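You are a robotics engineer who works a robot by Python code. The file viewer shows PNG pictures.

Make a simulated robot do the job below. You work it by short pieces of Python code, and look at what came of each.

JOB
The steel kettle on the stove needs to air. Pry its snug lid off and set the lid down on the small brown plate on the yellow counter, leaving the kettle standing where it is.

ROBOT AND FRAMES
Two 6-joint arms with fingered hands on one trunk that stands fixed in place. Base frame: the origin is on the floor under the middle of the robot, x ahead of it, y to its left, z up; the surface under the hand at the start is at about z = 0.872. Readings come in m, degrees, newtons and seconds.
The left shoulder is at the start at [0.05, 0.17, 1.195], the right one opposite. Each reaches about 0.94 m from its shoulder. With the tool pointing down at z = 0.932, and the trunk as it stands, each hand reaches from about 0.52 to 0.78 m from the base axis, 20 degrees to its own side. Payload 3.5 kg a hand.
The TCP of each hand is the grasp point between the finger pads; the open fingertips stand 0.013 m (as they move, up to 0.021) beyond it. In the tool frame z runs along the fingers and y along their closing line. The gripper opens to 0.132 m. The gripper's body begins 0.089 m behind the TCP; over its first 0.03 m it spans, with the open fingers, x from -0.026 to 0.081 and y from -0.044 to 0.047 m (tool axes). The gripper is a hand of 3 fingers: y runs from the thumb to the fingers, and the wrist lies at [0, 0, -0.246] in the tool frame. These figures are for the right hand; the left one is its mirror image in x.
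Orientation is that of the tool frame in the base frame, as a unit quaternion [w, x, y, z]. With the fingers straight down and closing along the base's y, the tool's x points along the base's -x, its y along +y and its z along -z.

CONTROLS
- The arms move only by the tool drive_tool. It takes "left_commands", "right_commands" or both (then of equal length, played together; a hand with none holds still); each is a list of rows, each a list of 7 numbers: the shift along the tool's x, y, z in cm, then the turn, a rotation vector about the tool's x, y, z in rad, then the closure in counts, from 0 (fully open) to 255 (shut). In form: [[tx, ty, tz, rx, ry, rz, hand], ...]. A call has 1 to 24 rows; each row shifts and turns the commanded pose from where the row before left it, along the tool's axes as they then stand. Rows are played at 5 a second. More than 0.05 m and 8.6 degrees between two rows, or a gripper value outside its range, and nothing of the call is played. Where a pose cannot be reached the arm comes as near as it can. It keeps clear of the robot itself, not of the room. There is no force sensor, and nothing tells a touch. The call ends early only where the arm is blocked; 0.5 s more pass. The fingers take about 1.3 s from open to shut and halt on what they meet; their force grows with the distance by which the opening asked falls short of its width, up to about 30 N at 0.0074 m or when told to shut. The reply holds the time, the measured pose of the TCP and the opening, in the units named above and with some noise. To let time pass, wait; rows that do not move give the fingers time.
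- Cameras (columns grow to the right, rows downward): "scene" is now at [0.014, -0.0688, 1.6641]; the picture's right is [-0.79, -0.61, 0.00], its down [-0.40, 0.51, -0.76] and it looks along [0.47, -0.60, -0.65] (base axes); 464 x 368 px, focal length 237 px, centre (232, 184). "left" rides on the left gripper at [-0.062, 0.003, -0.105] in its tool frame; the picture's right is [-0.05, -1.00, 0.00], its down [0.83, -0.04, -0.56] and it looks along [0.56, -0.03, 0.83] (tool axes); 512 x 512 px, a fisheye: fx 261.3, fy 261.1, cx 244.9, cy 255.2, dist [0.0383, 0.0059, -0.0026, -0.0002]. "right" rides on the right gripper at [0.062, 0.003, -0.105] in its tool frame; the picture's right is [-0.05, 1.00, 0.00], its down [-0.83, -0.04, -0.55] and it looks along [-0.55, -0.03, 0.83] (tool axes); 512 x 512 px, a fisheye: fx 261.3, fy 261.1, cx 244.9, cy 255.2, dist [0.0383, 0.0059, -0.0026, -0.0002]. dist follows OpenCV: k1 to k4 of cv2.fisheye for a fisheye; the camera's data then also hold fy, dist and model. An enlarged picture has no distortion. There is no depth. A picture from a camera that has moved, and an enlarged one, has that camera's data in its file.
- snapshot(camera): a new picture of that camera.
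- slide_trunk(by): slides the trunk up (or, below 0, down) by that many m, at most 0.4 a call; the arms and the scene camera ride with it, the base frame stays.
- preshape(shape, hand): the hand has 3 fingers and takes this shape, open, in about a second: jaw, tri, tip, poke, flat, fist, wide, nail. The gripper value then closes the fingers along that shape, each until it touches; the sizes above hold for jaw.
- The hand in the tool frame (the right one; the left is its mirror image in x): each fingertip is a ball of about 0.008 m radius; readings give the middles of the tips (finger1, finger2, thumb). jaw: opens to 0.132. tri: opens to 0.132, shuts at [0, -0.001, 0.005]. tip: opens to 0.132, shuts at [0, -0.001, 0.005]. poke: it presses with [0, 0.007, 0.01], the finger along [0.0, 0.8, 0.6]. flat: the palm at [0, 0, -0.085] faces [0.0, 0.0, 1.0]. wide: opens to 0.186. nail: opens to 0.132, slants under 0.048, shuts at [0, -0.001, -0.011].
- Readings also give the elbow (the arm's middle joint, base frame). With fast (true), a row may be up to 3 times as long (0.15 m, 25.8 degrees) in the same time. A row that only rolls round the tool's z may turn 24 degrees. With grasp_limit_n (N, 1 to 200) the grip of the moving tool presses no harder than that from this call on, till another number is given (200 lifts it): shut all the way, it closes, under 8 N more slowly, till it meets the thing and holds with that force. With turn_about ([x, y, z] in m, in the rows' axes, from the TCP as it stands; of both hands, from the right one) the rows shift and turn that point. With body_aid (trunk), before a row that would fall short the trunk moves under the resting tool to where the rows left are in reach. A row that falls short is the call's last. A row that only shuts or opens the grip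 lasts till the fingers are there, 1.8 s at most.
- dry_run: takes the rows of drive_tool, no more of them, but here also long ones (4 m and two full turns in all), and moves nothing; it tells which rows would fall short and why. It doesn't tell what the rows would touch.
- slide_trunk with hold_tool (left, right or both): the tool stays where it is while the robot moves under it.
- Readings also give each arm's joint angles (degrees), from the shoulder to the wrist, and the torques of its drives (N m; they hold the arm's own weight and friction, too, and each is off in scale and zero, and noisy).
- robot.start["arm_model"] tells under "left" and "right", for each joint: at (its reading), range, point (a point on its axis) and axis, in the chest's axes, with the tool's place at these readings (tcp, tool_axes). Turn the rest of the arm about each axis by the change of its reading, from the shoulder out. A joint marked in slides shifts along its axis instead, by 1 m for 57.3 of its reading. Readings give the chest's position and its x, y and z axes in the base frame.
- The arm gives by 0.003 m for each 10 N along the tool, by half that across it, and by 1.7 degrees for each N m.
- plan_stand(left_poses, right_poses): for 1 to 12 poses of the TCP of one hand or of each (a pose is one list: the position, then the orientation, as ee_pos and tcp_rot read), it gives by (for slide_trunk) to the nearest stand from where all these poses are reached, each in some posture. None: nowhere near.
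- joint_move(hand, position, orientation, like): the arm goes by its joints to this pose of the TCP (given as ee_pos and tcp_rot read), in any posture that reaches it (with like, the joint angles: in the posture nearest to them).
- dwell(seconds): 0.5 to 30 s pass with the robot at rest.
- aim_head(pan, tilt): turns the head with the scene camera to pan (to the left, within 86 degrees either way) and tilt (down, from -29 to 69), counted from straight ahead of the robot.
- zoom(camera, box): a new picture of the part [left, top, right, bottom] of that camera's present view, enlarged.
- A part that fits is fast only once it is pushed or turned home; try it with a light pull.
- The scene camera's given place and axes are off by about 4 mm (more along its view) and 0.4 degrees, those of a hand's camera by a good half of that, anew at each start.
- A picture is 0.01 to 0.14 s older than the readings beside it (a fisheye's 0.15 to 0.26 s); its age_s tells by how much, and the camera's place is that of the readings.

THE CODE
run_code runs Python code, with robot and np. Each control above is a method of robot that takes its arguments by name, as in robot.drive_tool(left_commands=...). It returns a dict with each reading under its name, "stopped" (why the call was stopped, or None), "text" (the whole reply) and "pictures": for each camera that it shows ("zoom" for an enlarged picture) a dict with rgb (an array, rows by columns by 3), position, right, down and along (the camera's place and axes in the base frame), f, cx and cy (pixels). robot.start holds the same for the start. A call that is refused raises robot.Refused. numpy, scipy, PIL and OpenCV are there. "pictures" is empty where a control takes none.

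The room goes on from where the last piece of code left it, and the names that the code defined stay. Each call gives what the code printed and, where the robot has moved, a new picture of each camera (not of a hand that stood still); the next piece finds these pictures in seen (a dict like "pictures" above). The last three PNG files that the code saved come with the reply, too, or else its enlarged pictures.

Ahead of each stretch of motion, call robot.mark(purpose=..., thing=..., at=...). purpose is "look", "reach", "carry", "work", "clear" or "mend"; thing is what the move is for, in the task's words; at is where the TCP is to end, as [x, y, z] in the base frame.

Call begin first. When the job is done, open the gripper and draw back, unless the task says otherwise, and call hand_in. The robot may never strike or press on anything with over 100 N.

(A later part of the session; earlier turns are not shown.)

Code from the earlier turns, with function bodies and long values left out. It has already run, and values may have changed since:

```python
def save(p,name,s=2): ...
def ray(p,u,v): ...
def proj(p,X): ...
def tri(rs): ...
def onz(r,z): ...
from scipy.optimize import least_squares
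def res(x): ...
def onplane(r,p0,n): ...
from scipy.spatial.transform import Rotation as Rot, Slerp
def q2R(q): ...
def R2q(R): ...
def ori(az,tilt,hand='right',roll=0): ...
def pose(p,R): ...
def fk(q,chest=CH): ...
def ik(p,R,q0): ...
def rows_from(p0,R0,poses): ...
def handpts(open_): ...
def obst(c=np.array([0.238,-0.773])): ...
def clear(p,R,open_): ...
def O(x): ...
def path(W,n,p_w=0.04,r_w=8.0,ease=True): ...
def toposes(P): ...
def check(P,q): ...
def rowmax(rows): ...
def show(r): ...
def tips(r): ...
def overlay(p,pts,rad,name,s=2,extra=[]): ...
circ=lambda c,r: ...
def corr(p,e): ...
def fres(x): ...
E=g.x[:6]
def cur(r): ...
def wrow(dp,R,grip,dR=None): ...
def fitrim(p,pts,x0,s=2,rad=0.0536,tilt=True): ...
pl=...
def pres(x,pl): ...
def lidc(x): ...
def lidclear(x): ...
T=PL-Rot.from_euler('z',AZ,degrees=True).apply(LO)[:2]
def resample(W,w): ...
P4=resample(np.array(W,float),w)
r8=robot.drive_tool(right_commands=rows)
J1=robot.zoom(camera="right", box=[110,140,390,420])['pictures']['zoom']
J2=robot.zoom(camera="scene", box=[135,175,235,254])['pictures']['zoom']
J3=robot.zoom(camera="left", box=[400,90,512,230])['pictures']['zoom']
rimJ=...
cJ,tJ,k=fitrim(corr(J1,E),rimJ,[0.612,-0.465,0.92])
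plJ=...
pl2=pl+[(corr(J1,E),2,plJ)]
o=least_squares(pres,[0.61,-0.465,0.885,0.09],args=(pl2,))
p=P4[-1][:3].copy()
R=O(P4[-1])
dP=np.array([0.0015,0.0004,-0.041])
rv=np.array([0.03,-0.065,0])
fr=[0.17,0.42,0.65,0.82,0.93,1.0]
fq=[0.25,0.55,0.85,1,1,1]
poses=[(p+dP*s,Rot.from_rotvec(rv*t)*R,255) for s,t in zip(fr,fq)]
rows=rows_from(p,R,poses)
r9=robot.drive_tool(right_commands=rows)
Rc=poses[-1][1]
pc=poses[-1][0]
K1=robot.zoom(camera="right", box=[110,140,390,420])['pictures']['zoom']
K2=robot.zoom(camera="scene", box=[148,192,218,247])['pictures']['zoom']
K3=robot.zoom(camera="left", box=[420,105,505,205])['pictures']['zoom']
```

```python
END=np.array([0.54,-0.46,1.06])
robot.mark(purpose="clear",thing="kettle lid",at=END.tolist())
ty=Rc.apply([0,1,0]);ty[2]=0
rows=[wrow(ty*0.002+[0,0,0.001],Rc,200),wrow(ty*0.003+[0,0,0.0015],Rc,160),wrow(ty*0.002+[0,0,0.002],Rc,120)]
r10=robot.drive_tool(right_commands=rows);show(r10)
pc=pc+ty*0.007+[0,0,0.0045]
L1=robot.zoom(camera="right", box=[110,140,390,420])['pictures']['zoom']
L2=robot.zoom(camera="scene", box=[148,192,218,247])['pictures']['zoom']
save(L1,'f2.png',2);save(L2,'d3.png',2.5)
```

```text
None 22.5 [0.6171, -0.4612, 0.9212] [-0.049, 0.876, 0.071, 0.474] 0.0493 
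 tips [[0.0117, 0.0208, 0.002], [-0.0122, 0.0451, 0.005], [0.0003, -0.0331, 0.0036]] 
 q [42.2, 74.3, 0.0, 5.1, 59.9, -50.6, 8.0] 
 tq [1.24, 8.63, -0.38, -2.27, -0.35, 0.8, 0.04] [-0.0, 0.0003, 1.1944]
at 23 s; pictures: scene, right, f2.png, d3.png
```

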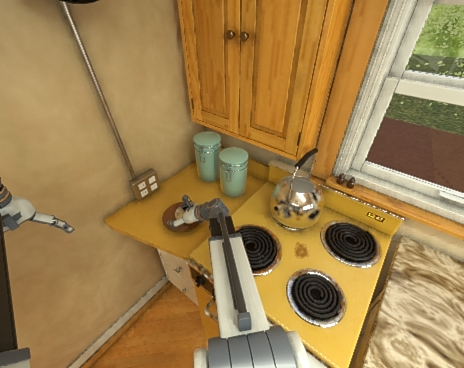

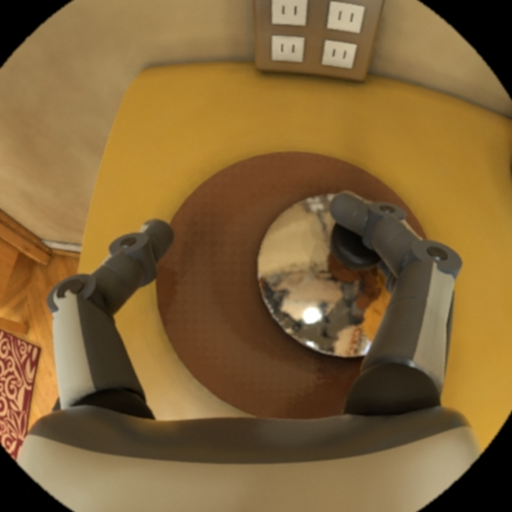

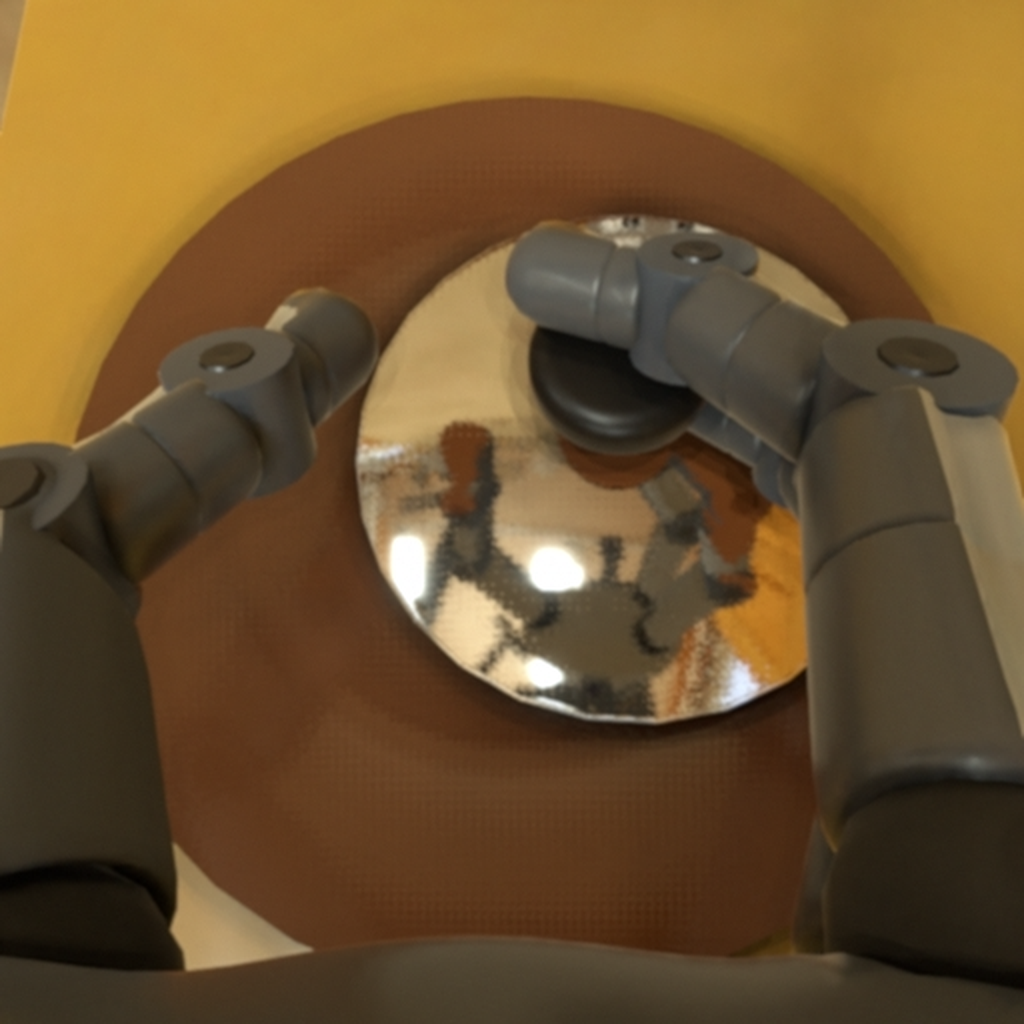

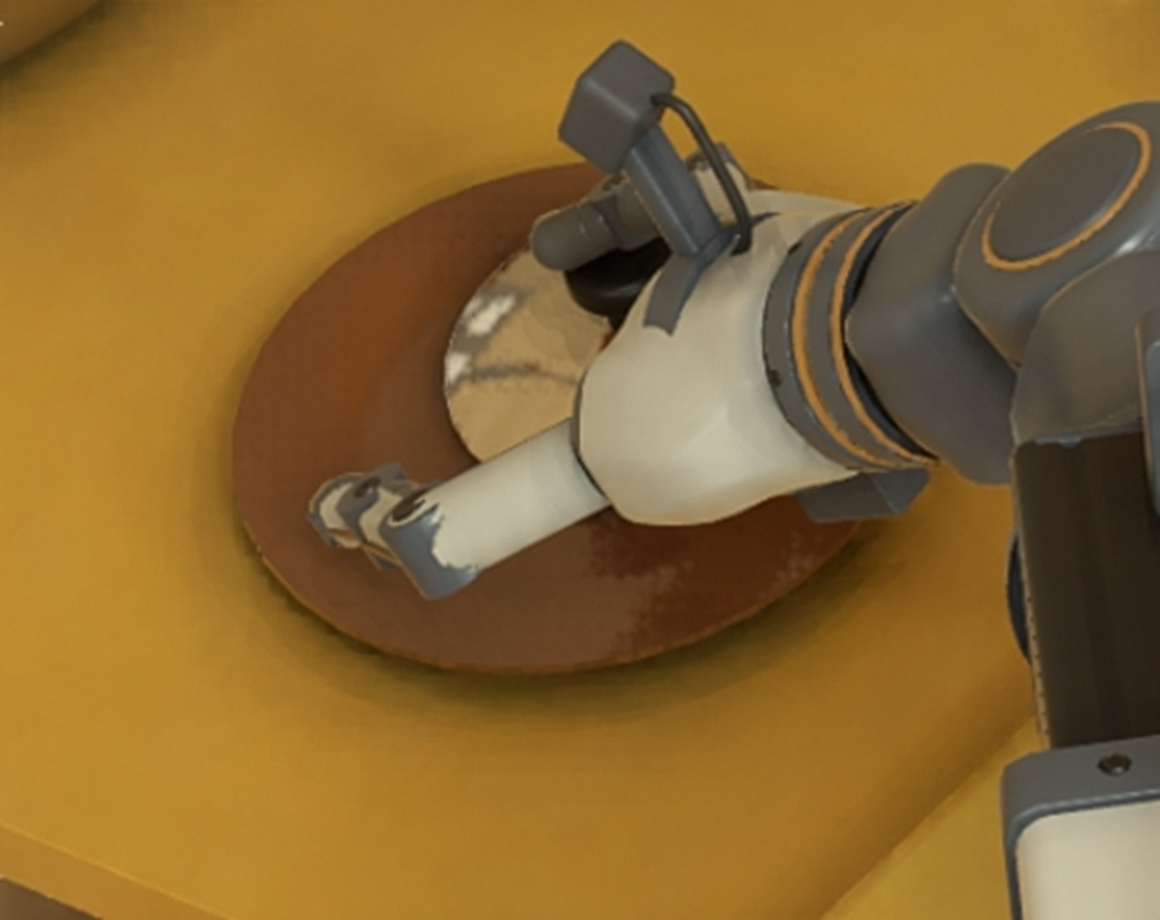

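```python
M1=robot.zoom(camera="right", box=[140,130,460,450])['pictures']['zoom']
M2=robot.zoom(camera="scene", box=[148,192,218,247])['pictures']['zoom']
M3=robot.zoom(camera="left", box=[420,105,505,205])['pictures']['zoom']
save(M1,'f2.png',2);save(M2,'d3.png',2.5);save(M3,'f5.png',2)
print(M1['position'],L1['position'],M1['age_s'])
```

```text
[ 0.5645 -0.4769  1.0313] [ 0.5662 -0.4754  1.031 ] 0.19
at 24 s; pictures: f2.png, d3.png, f5.png
```

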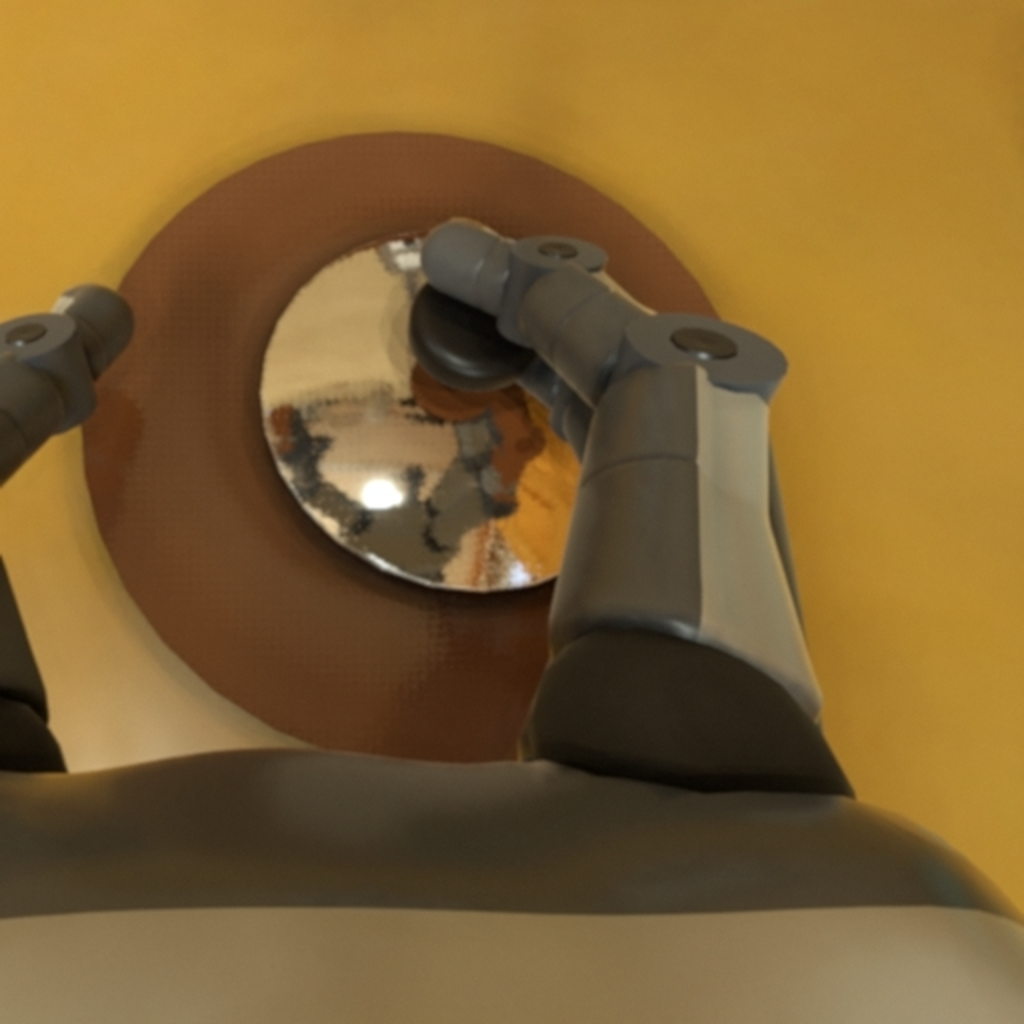

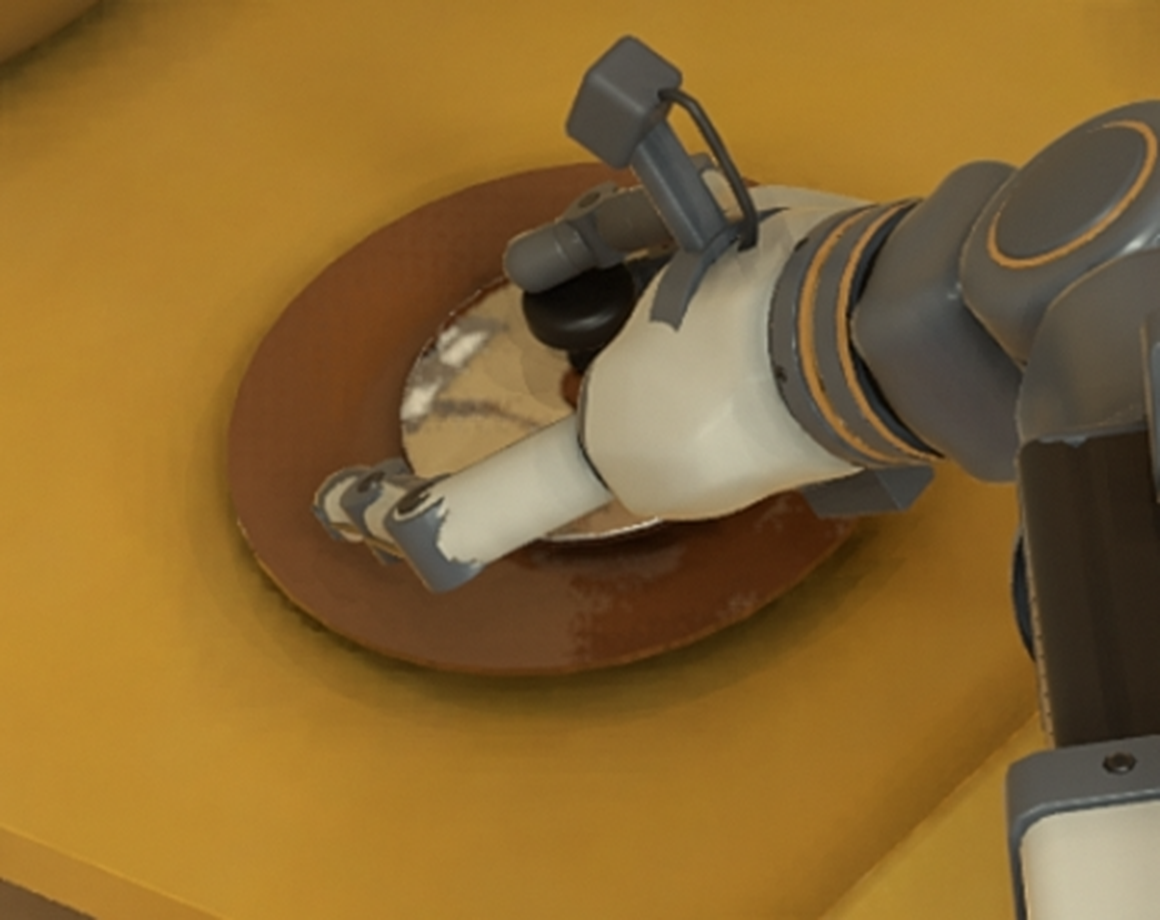

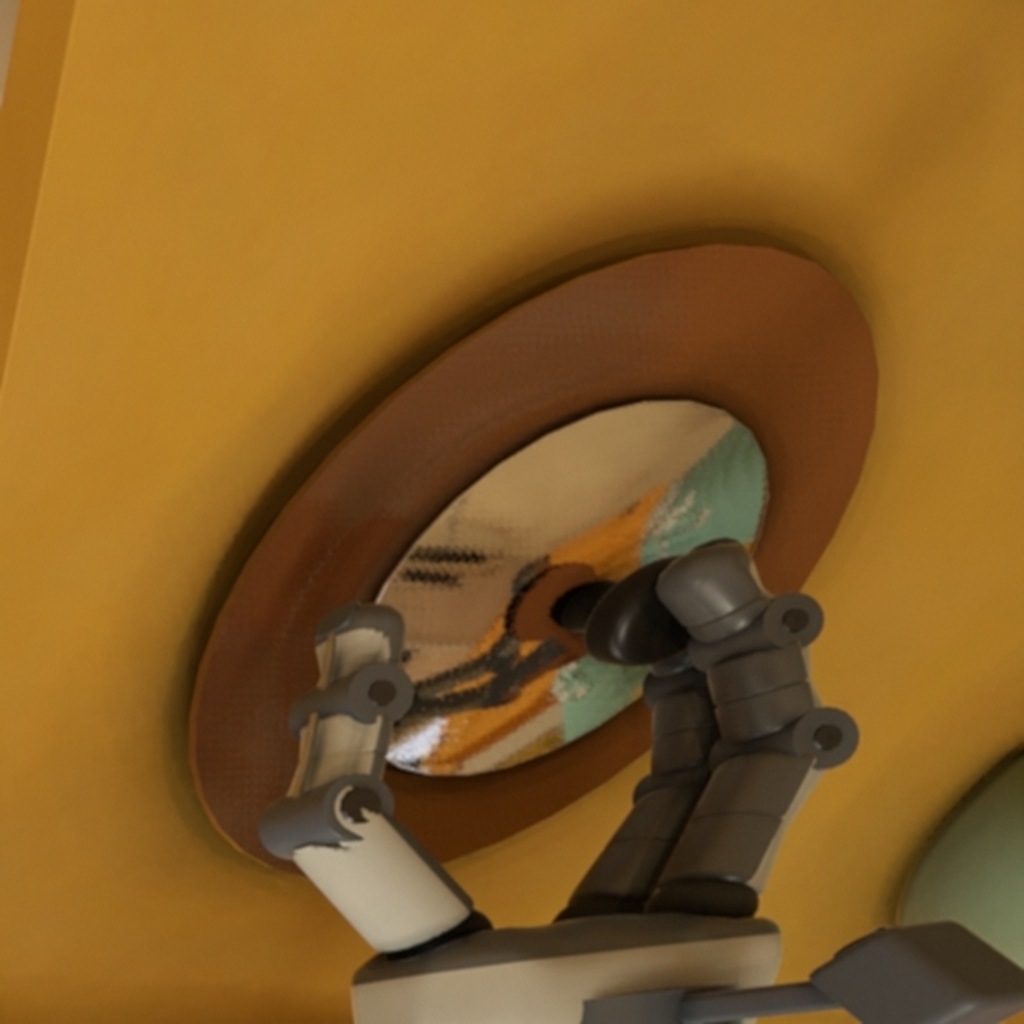

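```python
print(robot.dry_run(right_commands=[[0,0,0,0,0,0,120]])['text'])
rimM=[(260,390),(268,335),(300,285),(350,250),(400,235),(268,440),(295,497),(340,543),(395,575),(470,591),(530,586)]
plM=[(83,430),(120,283),(180,213),(260,160),(330,138),(400,132),(470,142),(550,168),(640,220),(715,310),(95,520),(135,600),(200,678),(290,738)]
cM,tM,k=fitrim(corr(M1,E),rimM,[0.62,-0.5,0.885]);print('lid',cM,tM,k,fitrim(corr(M1,E),rimM,[0.62,-0.5,0.885],tilt=False))
cP,tP,k=fitrim(corr(M1,E),plM,[0.62,-0.49,0.887],rad=0.0904);print('plate',cP,tP,k,'moved',np.linalg.norm(cP[:2]-[0.6149,-0.465]))
print('knob',onz(ray(corr(M1,E),473/2,332/2),cM[2]+0.0315))
M4=robot.zoom(camera="right", box=[290,180,400,290])['pictures']['zoom']
M5=robot.zoom(camera="left", box=[462,140,500,185])['pictures']['zoom']
M4['rgb']=np.clip((M4['rgb']/255.)**0.6*255,0,255);M5['rgb']=np.clip((M5['rgb']/255.)**0.6*255,0,255)
save(M4,'f2.png',2);save(M5,'f5.png',2)
print(M4['position'])
```

```text
every row is in reach
right fingertips at the last pose, as now bent (base frame): [[0.635, -0.498, 0.926], [0.624, -0.516, 0.906], [0.613, -0.418, 0.918]]
lid [ 0.6233 -0.5075  0.8842] [ 2.9849 -3.1079] 1.2785149034362442 (array([ 0.6236, -0.5072,  0.883 ]), array([ 0.0001, -0.0001]), np.float64(12.661084767718283))
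plate [ 0.6231 -0.4958  0.8882] [ 0.9254 -1.2856] 14.690623744579378 moved 0.031836933041316205
knob [ 0.624  -0.5059  0.9157]
[ 0.5645 -0.4769  1.0313]
at 24 s; pictures: scene, right, f2.png, f5.png
```

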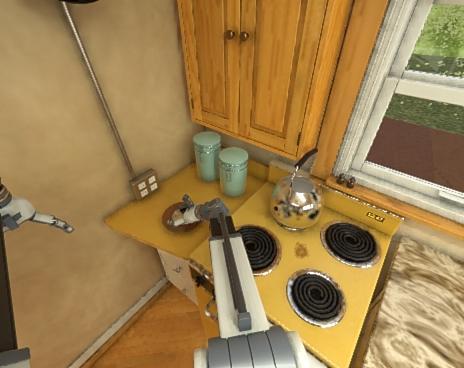

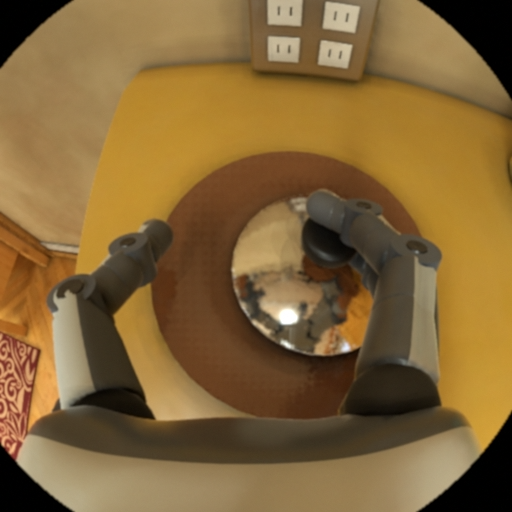

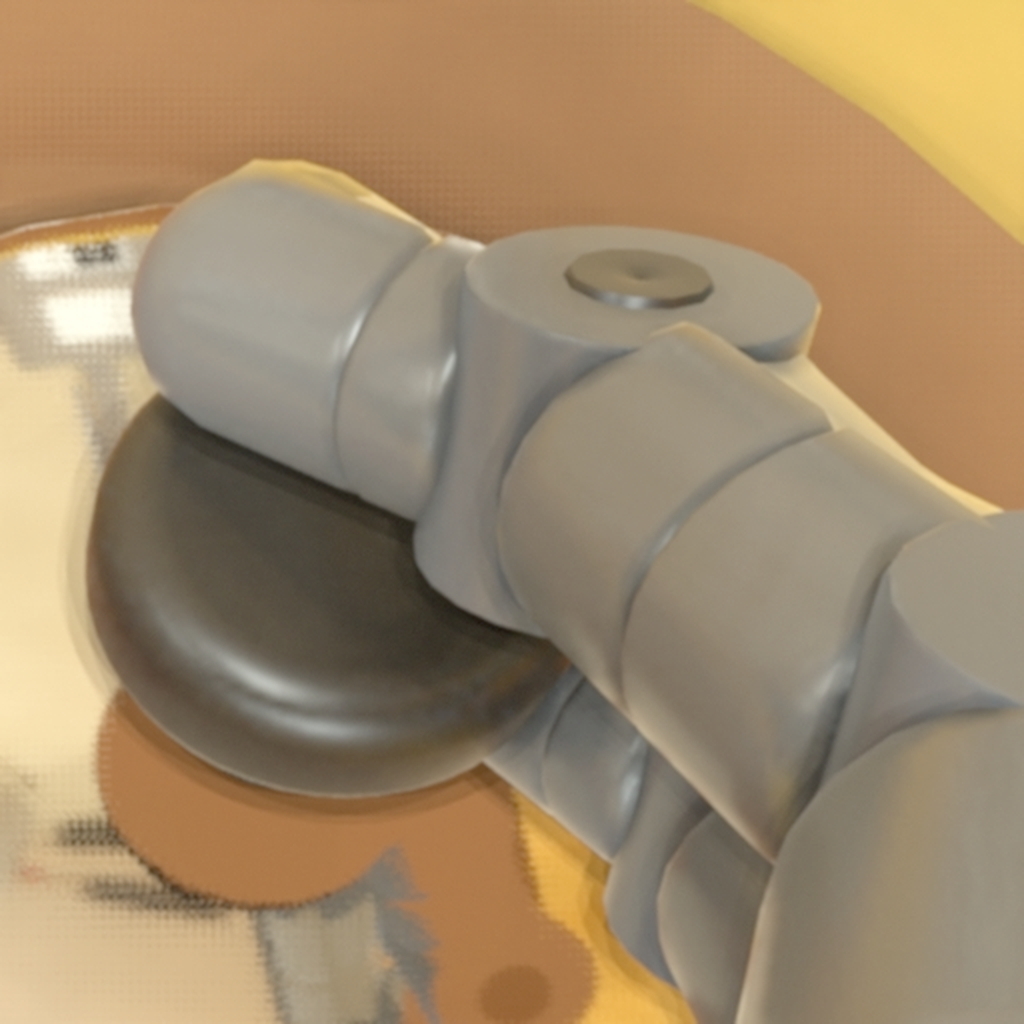

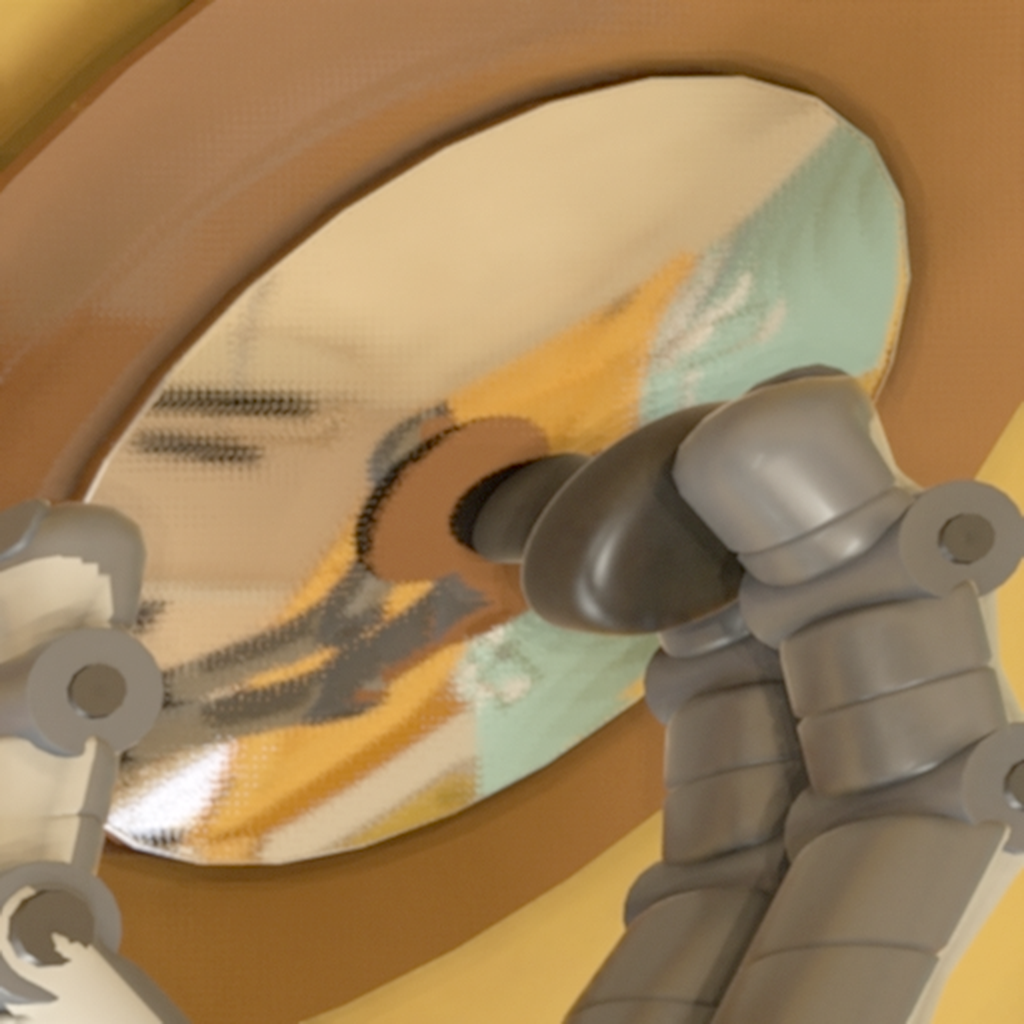

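```python
r11=robot.dwell(seconds=0.5);show(r11)
N1=robot.zoom(camera="right", box=[230,160,410,340])['pictures']['zoom']
N1['rgb']=np.clip((N1['rgb']/255.)**0.7*255,0,255)
overlay(corr(N1,E),tips(r11),0.008,'o1.png',2,[circ(cM,0.0536),circ(cM+[0,0,0.0315],0.015)])
print(tips(r11),tips(r11)-cM)
```

```text
None 24.7 [0.6161, -0.4625, 0.9227] [-0.047, 0.875, 0.071, 0.477] 0.0717 
 tips [[0.0124, 0.0386, 0.0058], [-0.0113, 0.0534, 0.0048], [0.0003, -0.0441, 0.0035]] 
 q [42.4, 74.2, 0.0, 5.1, 60.3, -50.3, 7.5] 
 tq [-0.79, 7.68, -0.24, -4.75, -0.24, -0.37, 0.12] [0.0001, -0.0002, 1.1943]
[[ 0.6341 -0.4987  0.9294]
 [ 0.6231 -0.5153  0.9098]
 [ 0.6117 -0.4185  0.9217]] [[ 0.0108  0.0088  0.0453]
 [-0.0002 -0.0078  0.0256]
 [-0.0116  0.089   0.0375]]
at 25 s; pictures: scene, right, o1.png
```

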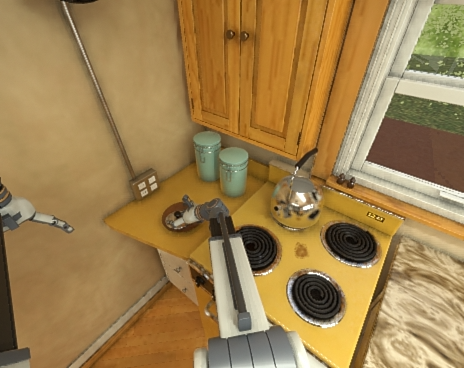

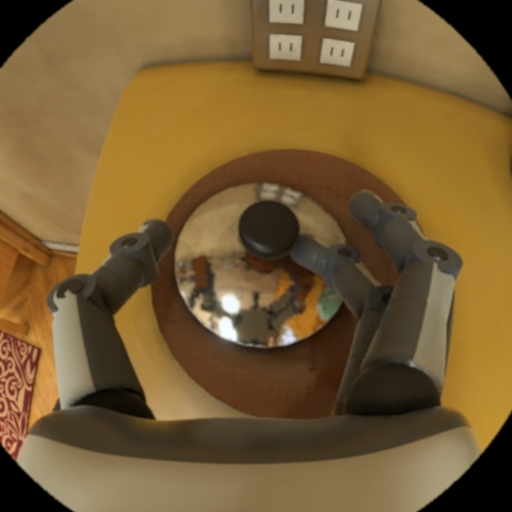

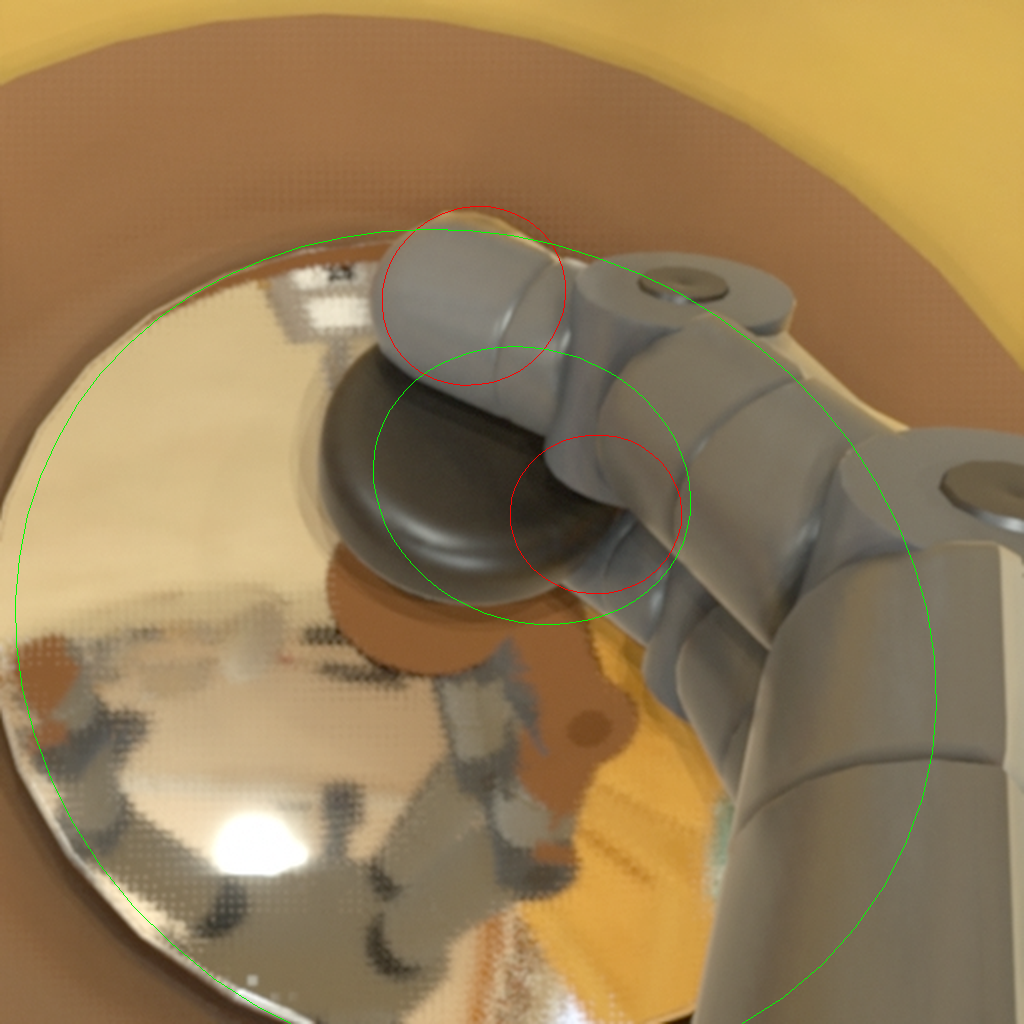

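```python
Q1=robot.zoom(camera="right", box=[140,130,460,450])['pictures']['zoom']
Q2=robot.zoom(camera="scene", box=[148,192,218,247])['pictures']['zoom']
Q3=robot.zoom(camera="left", box=[420,105,505,205])['pictures']['zoom']
save(Q1,'f2.png',2);save(Q2,'d3.png',2.5);save(Q3,'f5.png',2)
print(robot.dry_run(right_commands=[[0,0,0,0,0,0,120]])['text'])
```

```text
every row is in reach
right fingertips at the last pose, as now bent (base frame): [[0.637, -0.524, 0.927], [0.619, -0.489, 0.907], [0.613, -0.418, 0.918]]
at 25 s; pictures: scene, f2.png, d3.png, f5.png
```

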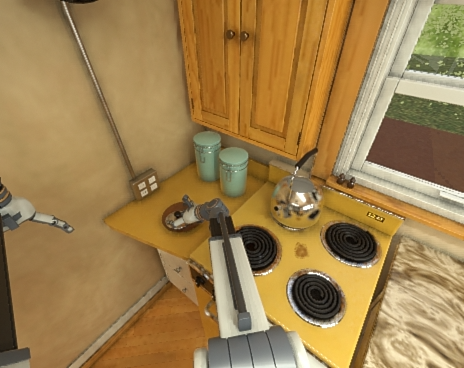

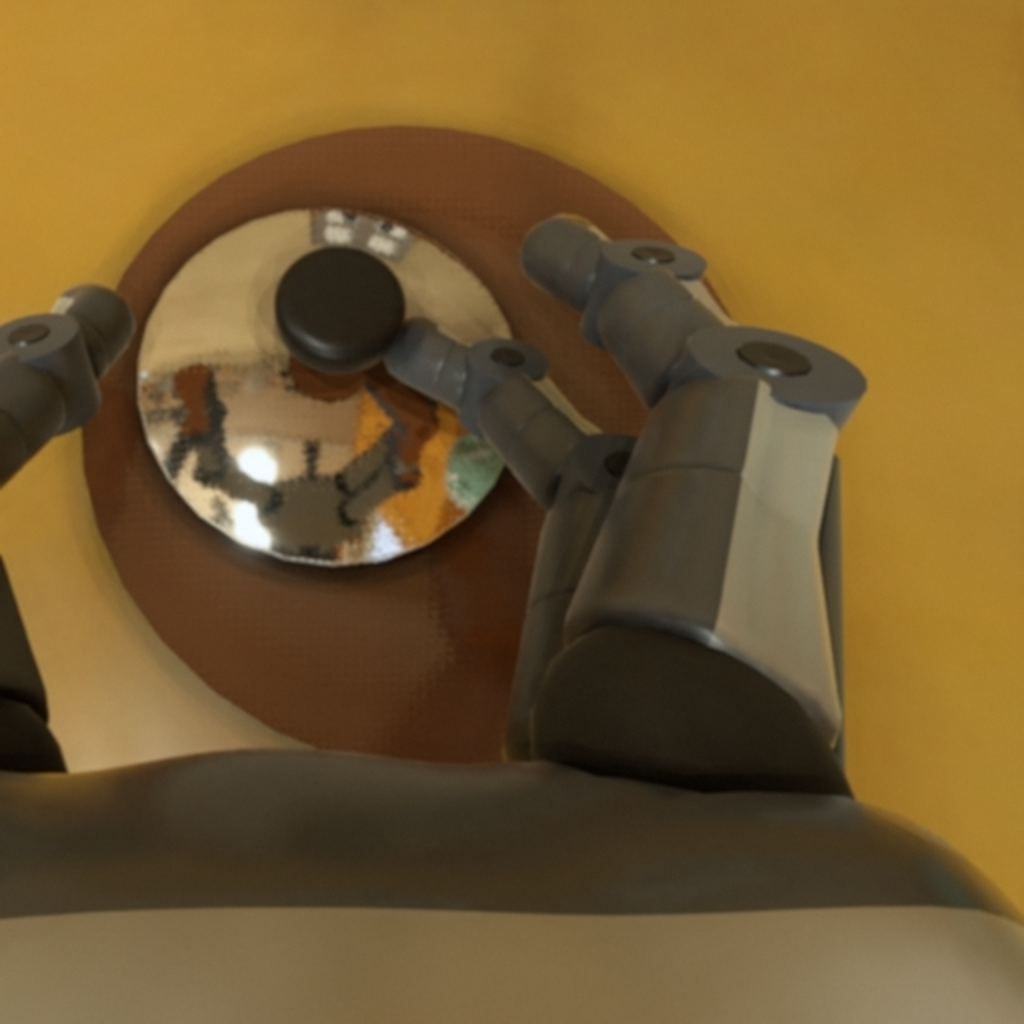

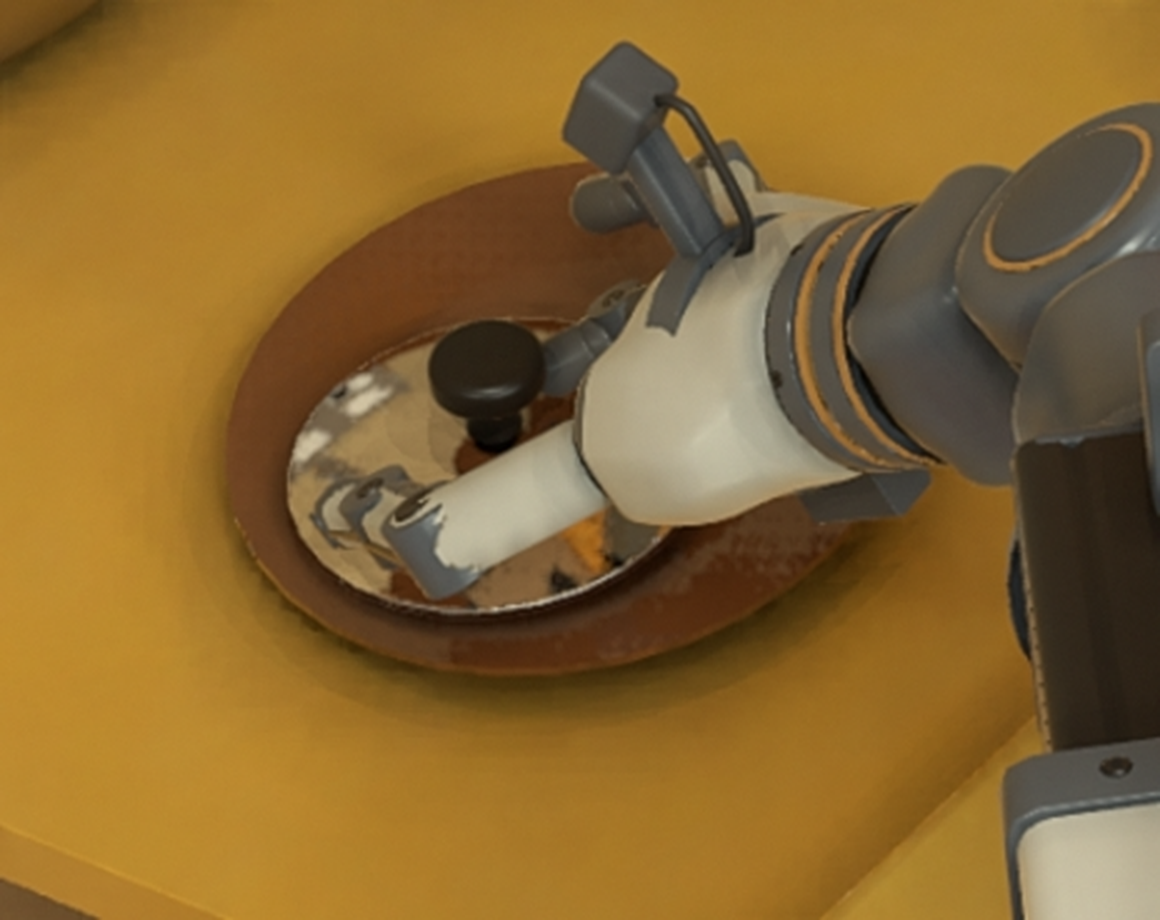

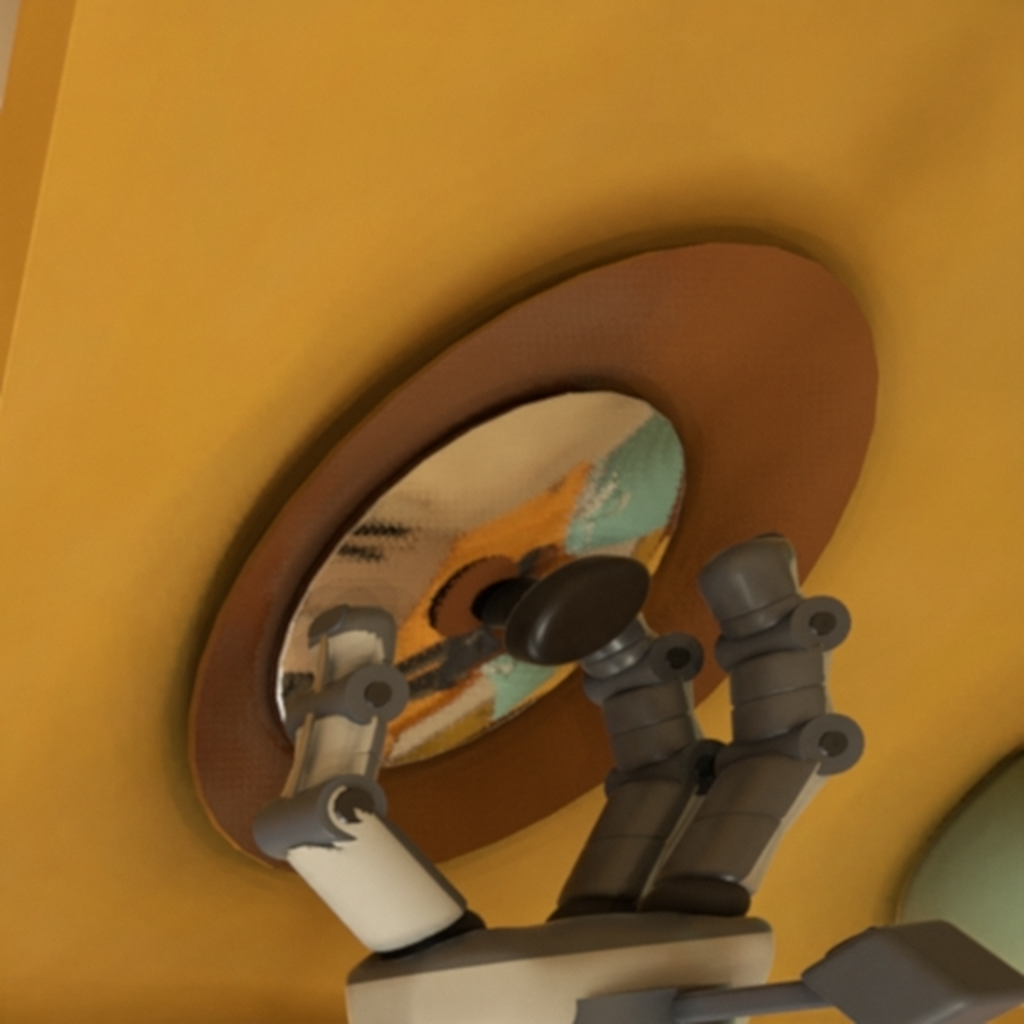

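```python
rimQ=[(138,385),(148,318),(185,265),(240,225),(310,208),(380,216),(440,245),(490,295),(512,335),(150,440),(185,497),(245,545),(320,565),(395,558),(455,525),(503,470)]
plQ=[(83,430),(122,280),(182,210),(262,156),(335,132),(405,126),(475,137),(555,164),(645,216),(720,303),(95,520),(135,600),(200,678),(290,738)]
cQ,tQ,k=fitrim(corr(Q1,E),rimQ,[0.62,-0.47,0.885]);print('lid',cQ,tQ,k)
cP,tP,k=fitrim(corr(Q1,E),plQ,[0.62,-0.49,0.887],rad=0.0904);print('plate',cP,tP,k,'moved',np.linalg.norm(cP[:2]-[0.6149,-0.465]),'lid off',np.linalg.norm(cQ[:2]-cP[:2]))
print('knob',onz(ray(corr(Q1,E),340/2,308/2),cQ[2]+0.0315))
D=np.array([[-0.003,-0.004,0.003],[-0.008,-0.008,0.012],[-0.016,-0.010,0.032],[-0.027,-0.010,0.062],[-0.039,-0.010,0.094],[-0.049,-0.010,0.120],[-0.054,-0.010,0.133]])
gr=[100,75,50,25,0,0,0]
poses=[(pc+d_,Rc,g_) for d_,g_ in zip(D,gr)]
rows=rows_from(pc,Rc,poses)
d=robot.dry_run(right_commands=rows)['text'];print(d)
```

```text
lid [ 0.6262 -0.4728  0.8852] [ 0.4598 -5.3417] 4.054929709205624
plate [ 0.6245 -0.4953  0.8862] [ 0.2545 -1.2678] 22.547753840671874 moved 0.03174404347345972 lid off 0.022576183885575623
knob [ 0.6266 -0.4746  0.9167]
every row is in reach
right fingertips at the last pose, as now bent (base frame): [[0.583, -0.534, 1.06], [0.565, -0.499, 1.04], [0.559, -0.428, 1.051]]
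at 25 s; pictures: scene
```

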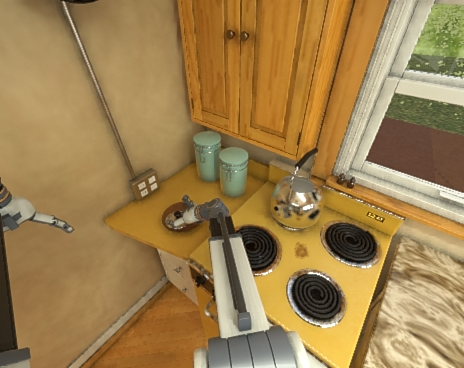

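```python
robot.mark(purpose="clear",thing="kettle lid",at=(pc+D[-1]).tolist())
r12=robot.drive_tool(right_commands=rows);show(r12)
U1=robot.zoom(camera="right", box=[150,150,350,350])['pictures']['zoom']
U2=robot.zoom(camera="scene", box=[148,188,218,243])['pictures']['zoom']
U3=robot.zoom(camera="scene", box=[245,140,365,235])['pictures']['zoom']
save(U1,'f2.png',2);save(U2,'d3.png',2.5);save(U3,'f5.png',2.5)
```

```text
None 26.9 [0.5626, -0.4713, 1.0508] [-0.05, 0.877, 0.071, 0.472] 0.1317 
 tips [[0.0124, 0.0741, 0.005], [-0.0123, 0.0737, 0.0053], [-0.0002, -0.0748, 0.0041]] 
 q [47.7, 89.1, 0.0, 2.2, 52.8, -63.3, 19.2] 
 tq [-0.25, 10.3, 0.05, -1.08, 0.8, 0.26, -0.06] [-0.0002, -0.0013, 1.1946]
at 27 s; pictures: scene, right, f2.png, d3.png, f5.png
```

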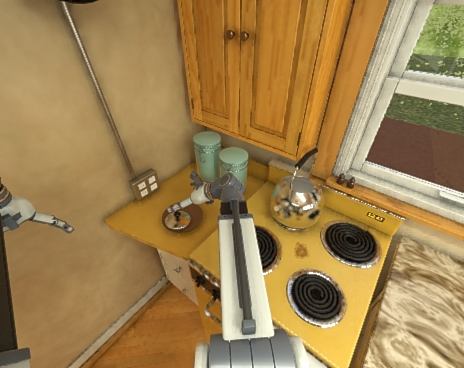

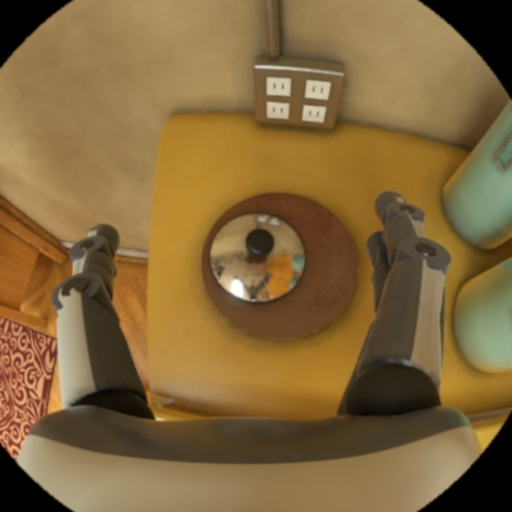

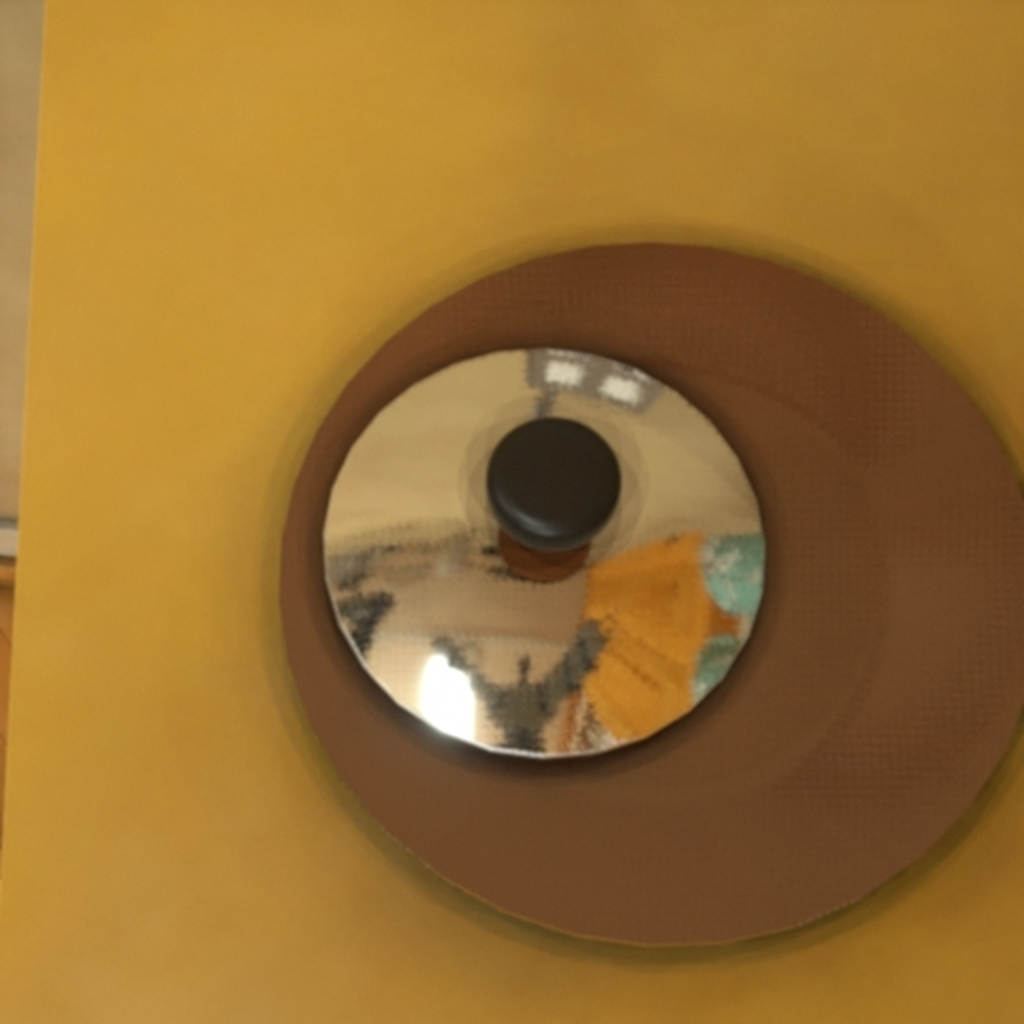

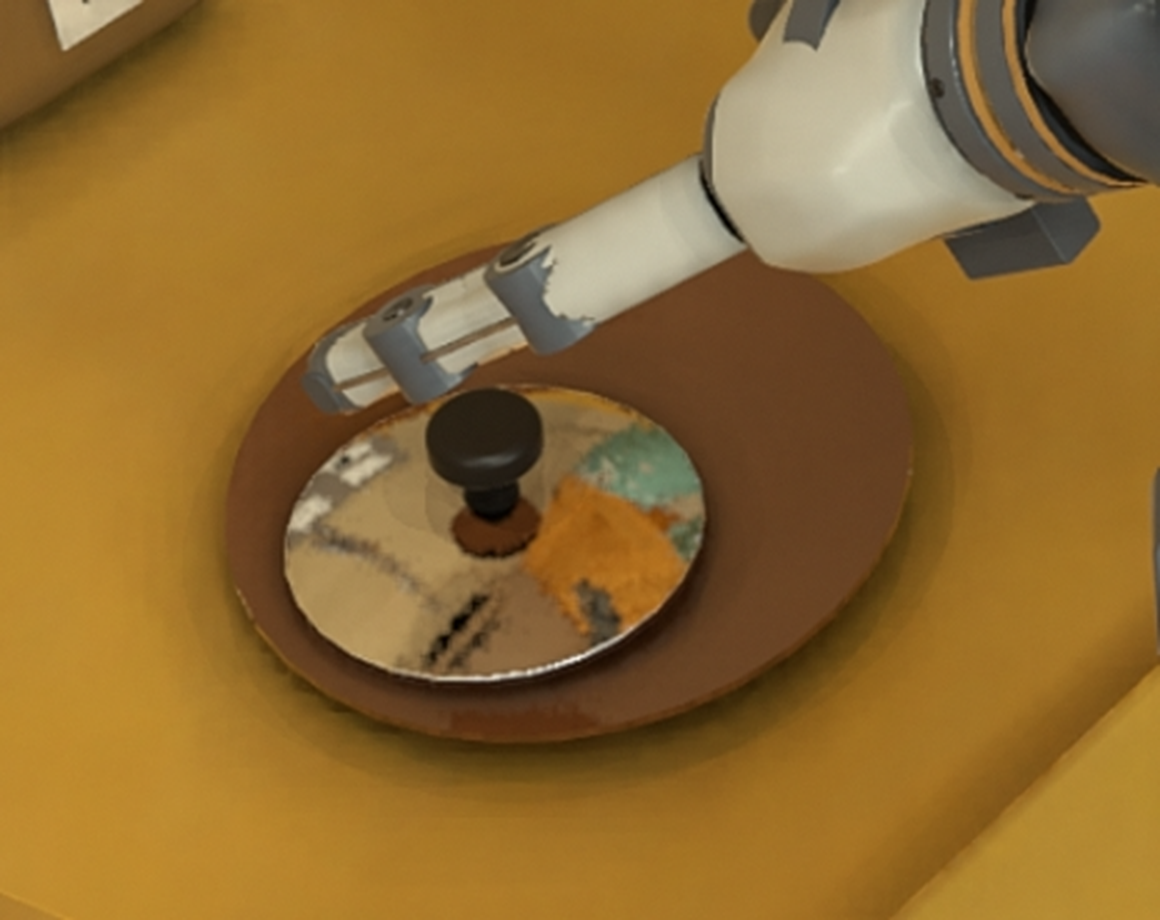

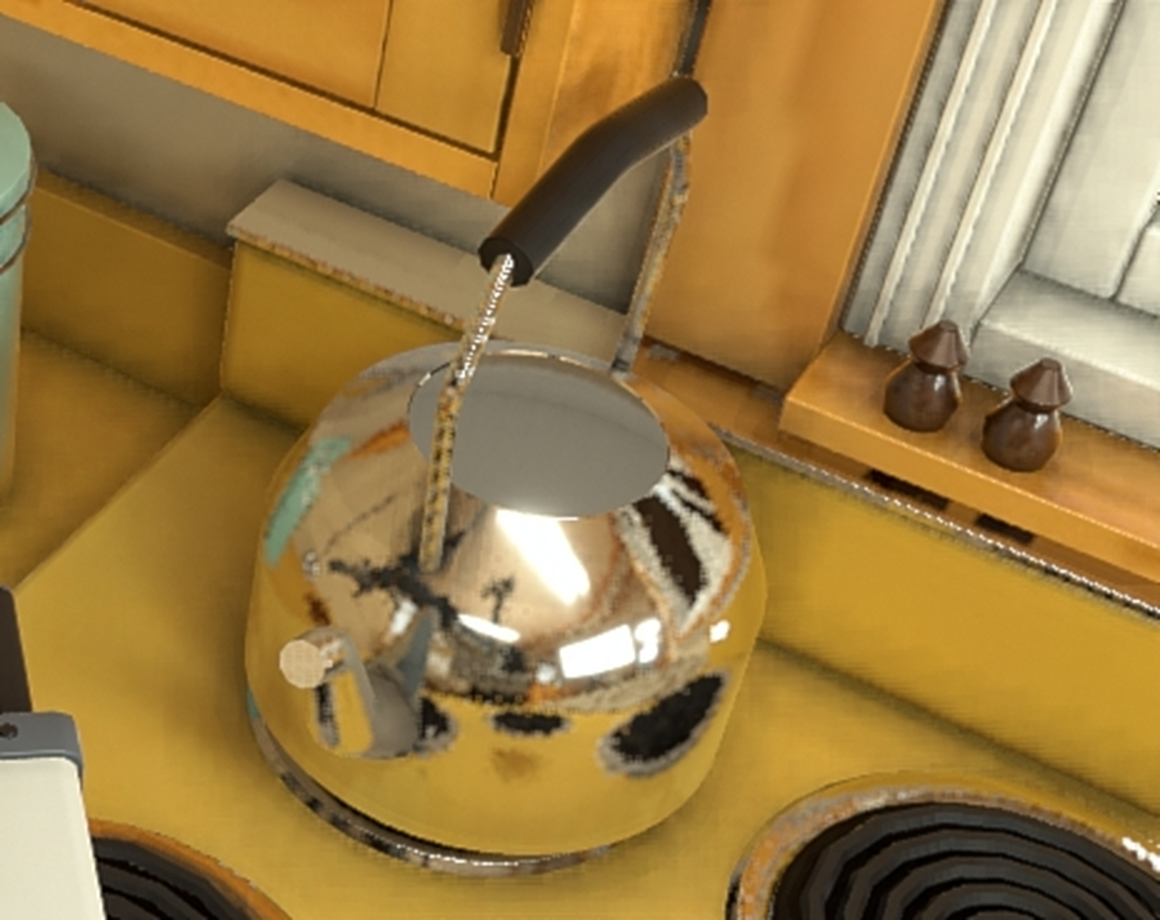

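Request:
hand_in()

```text
Handed in.
```

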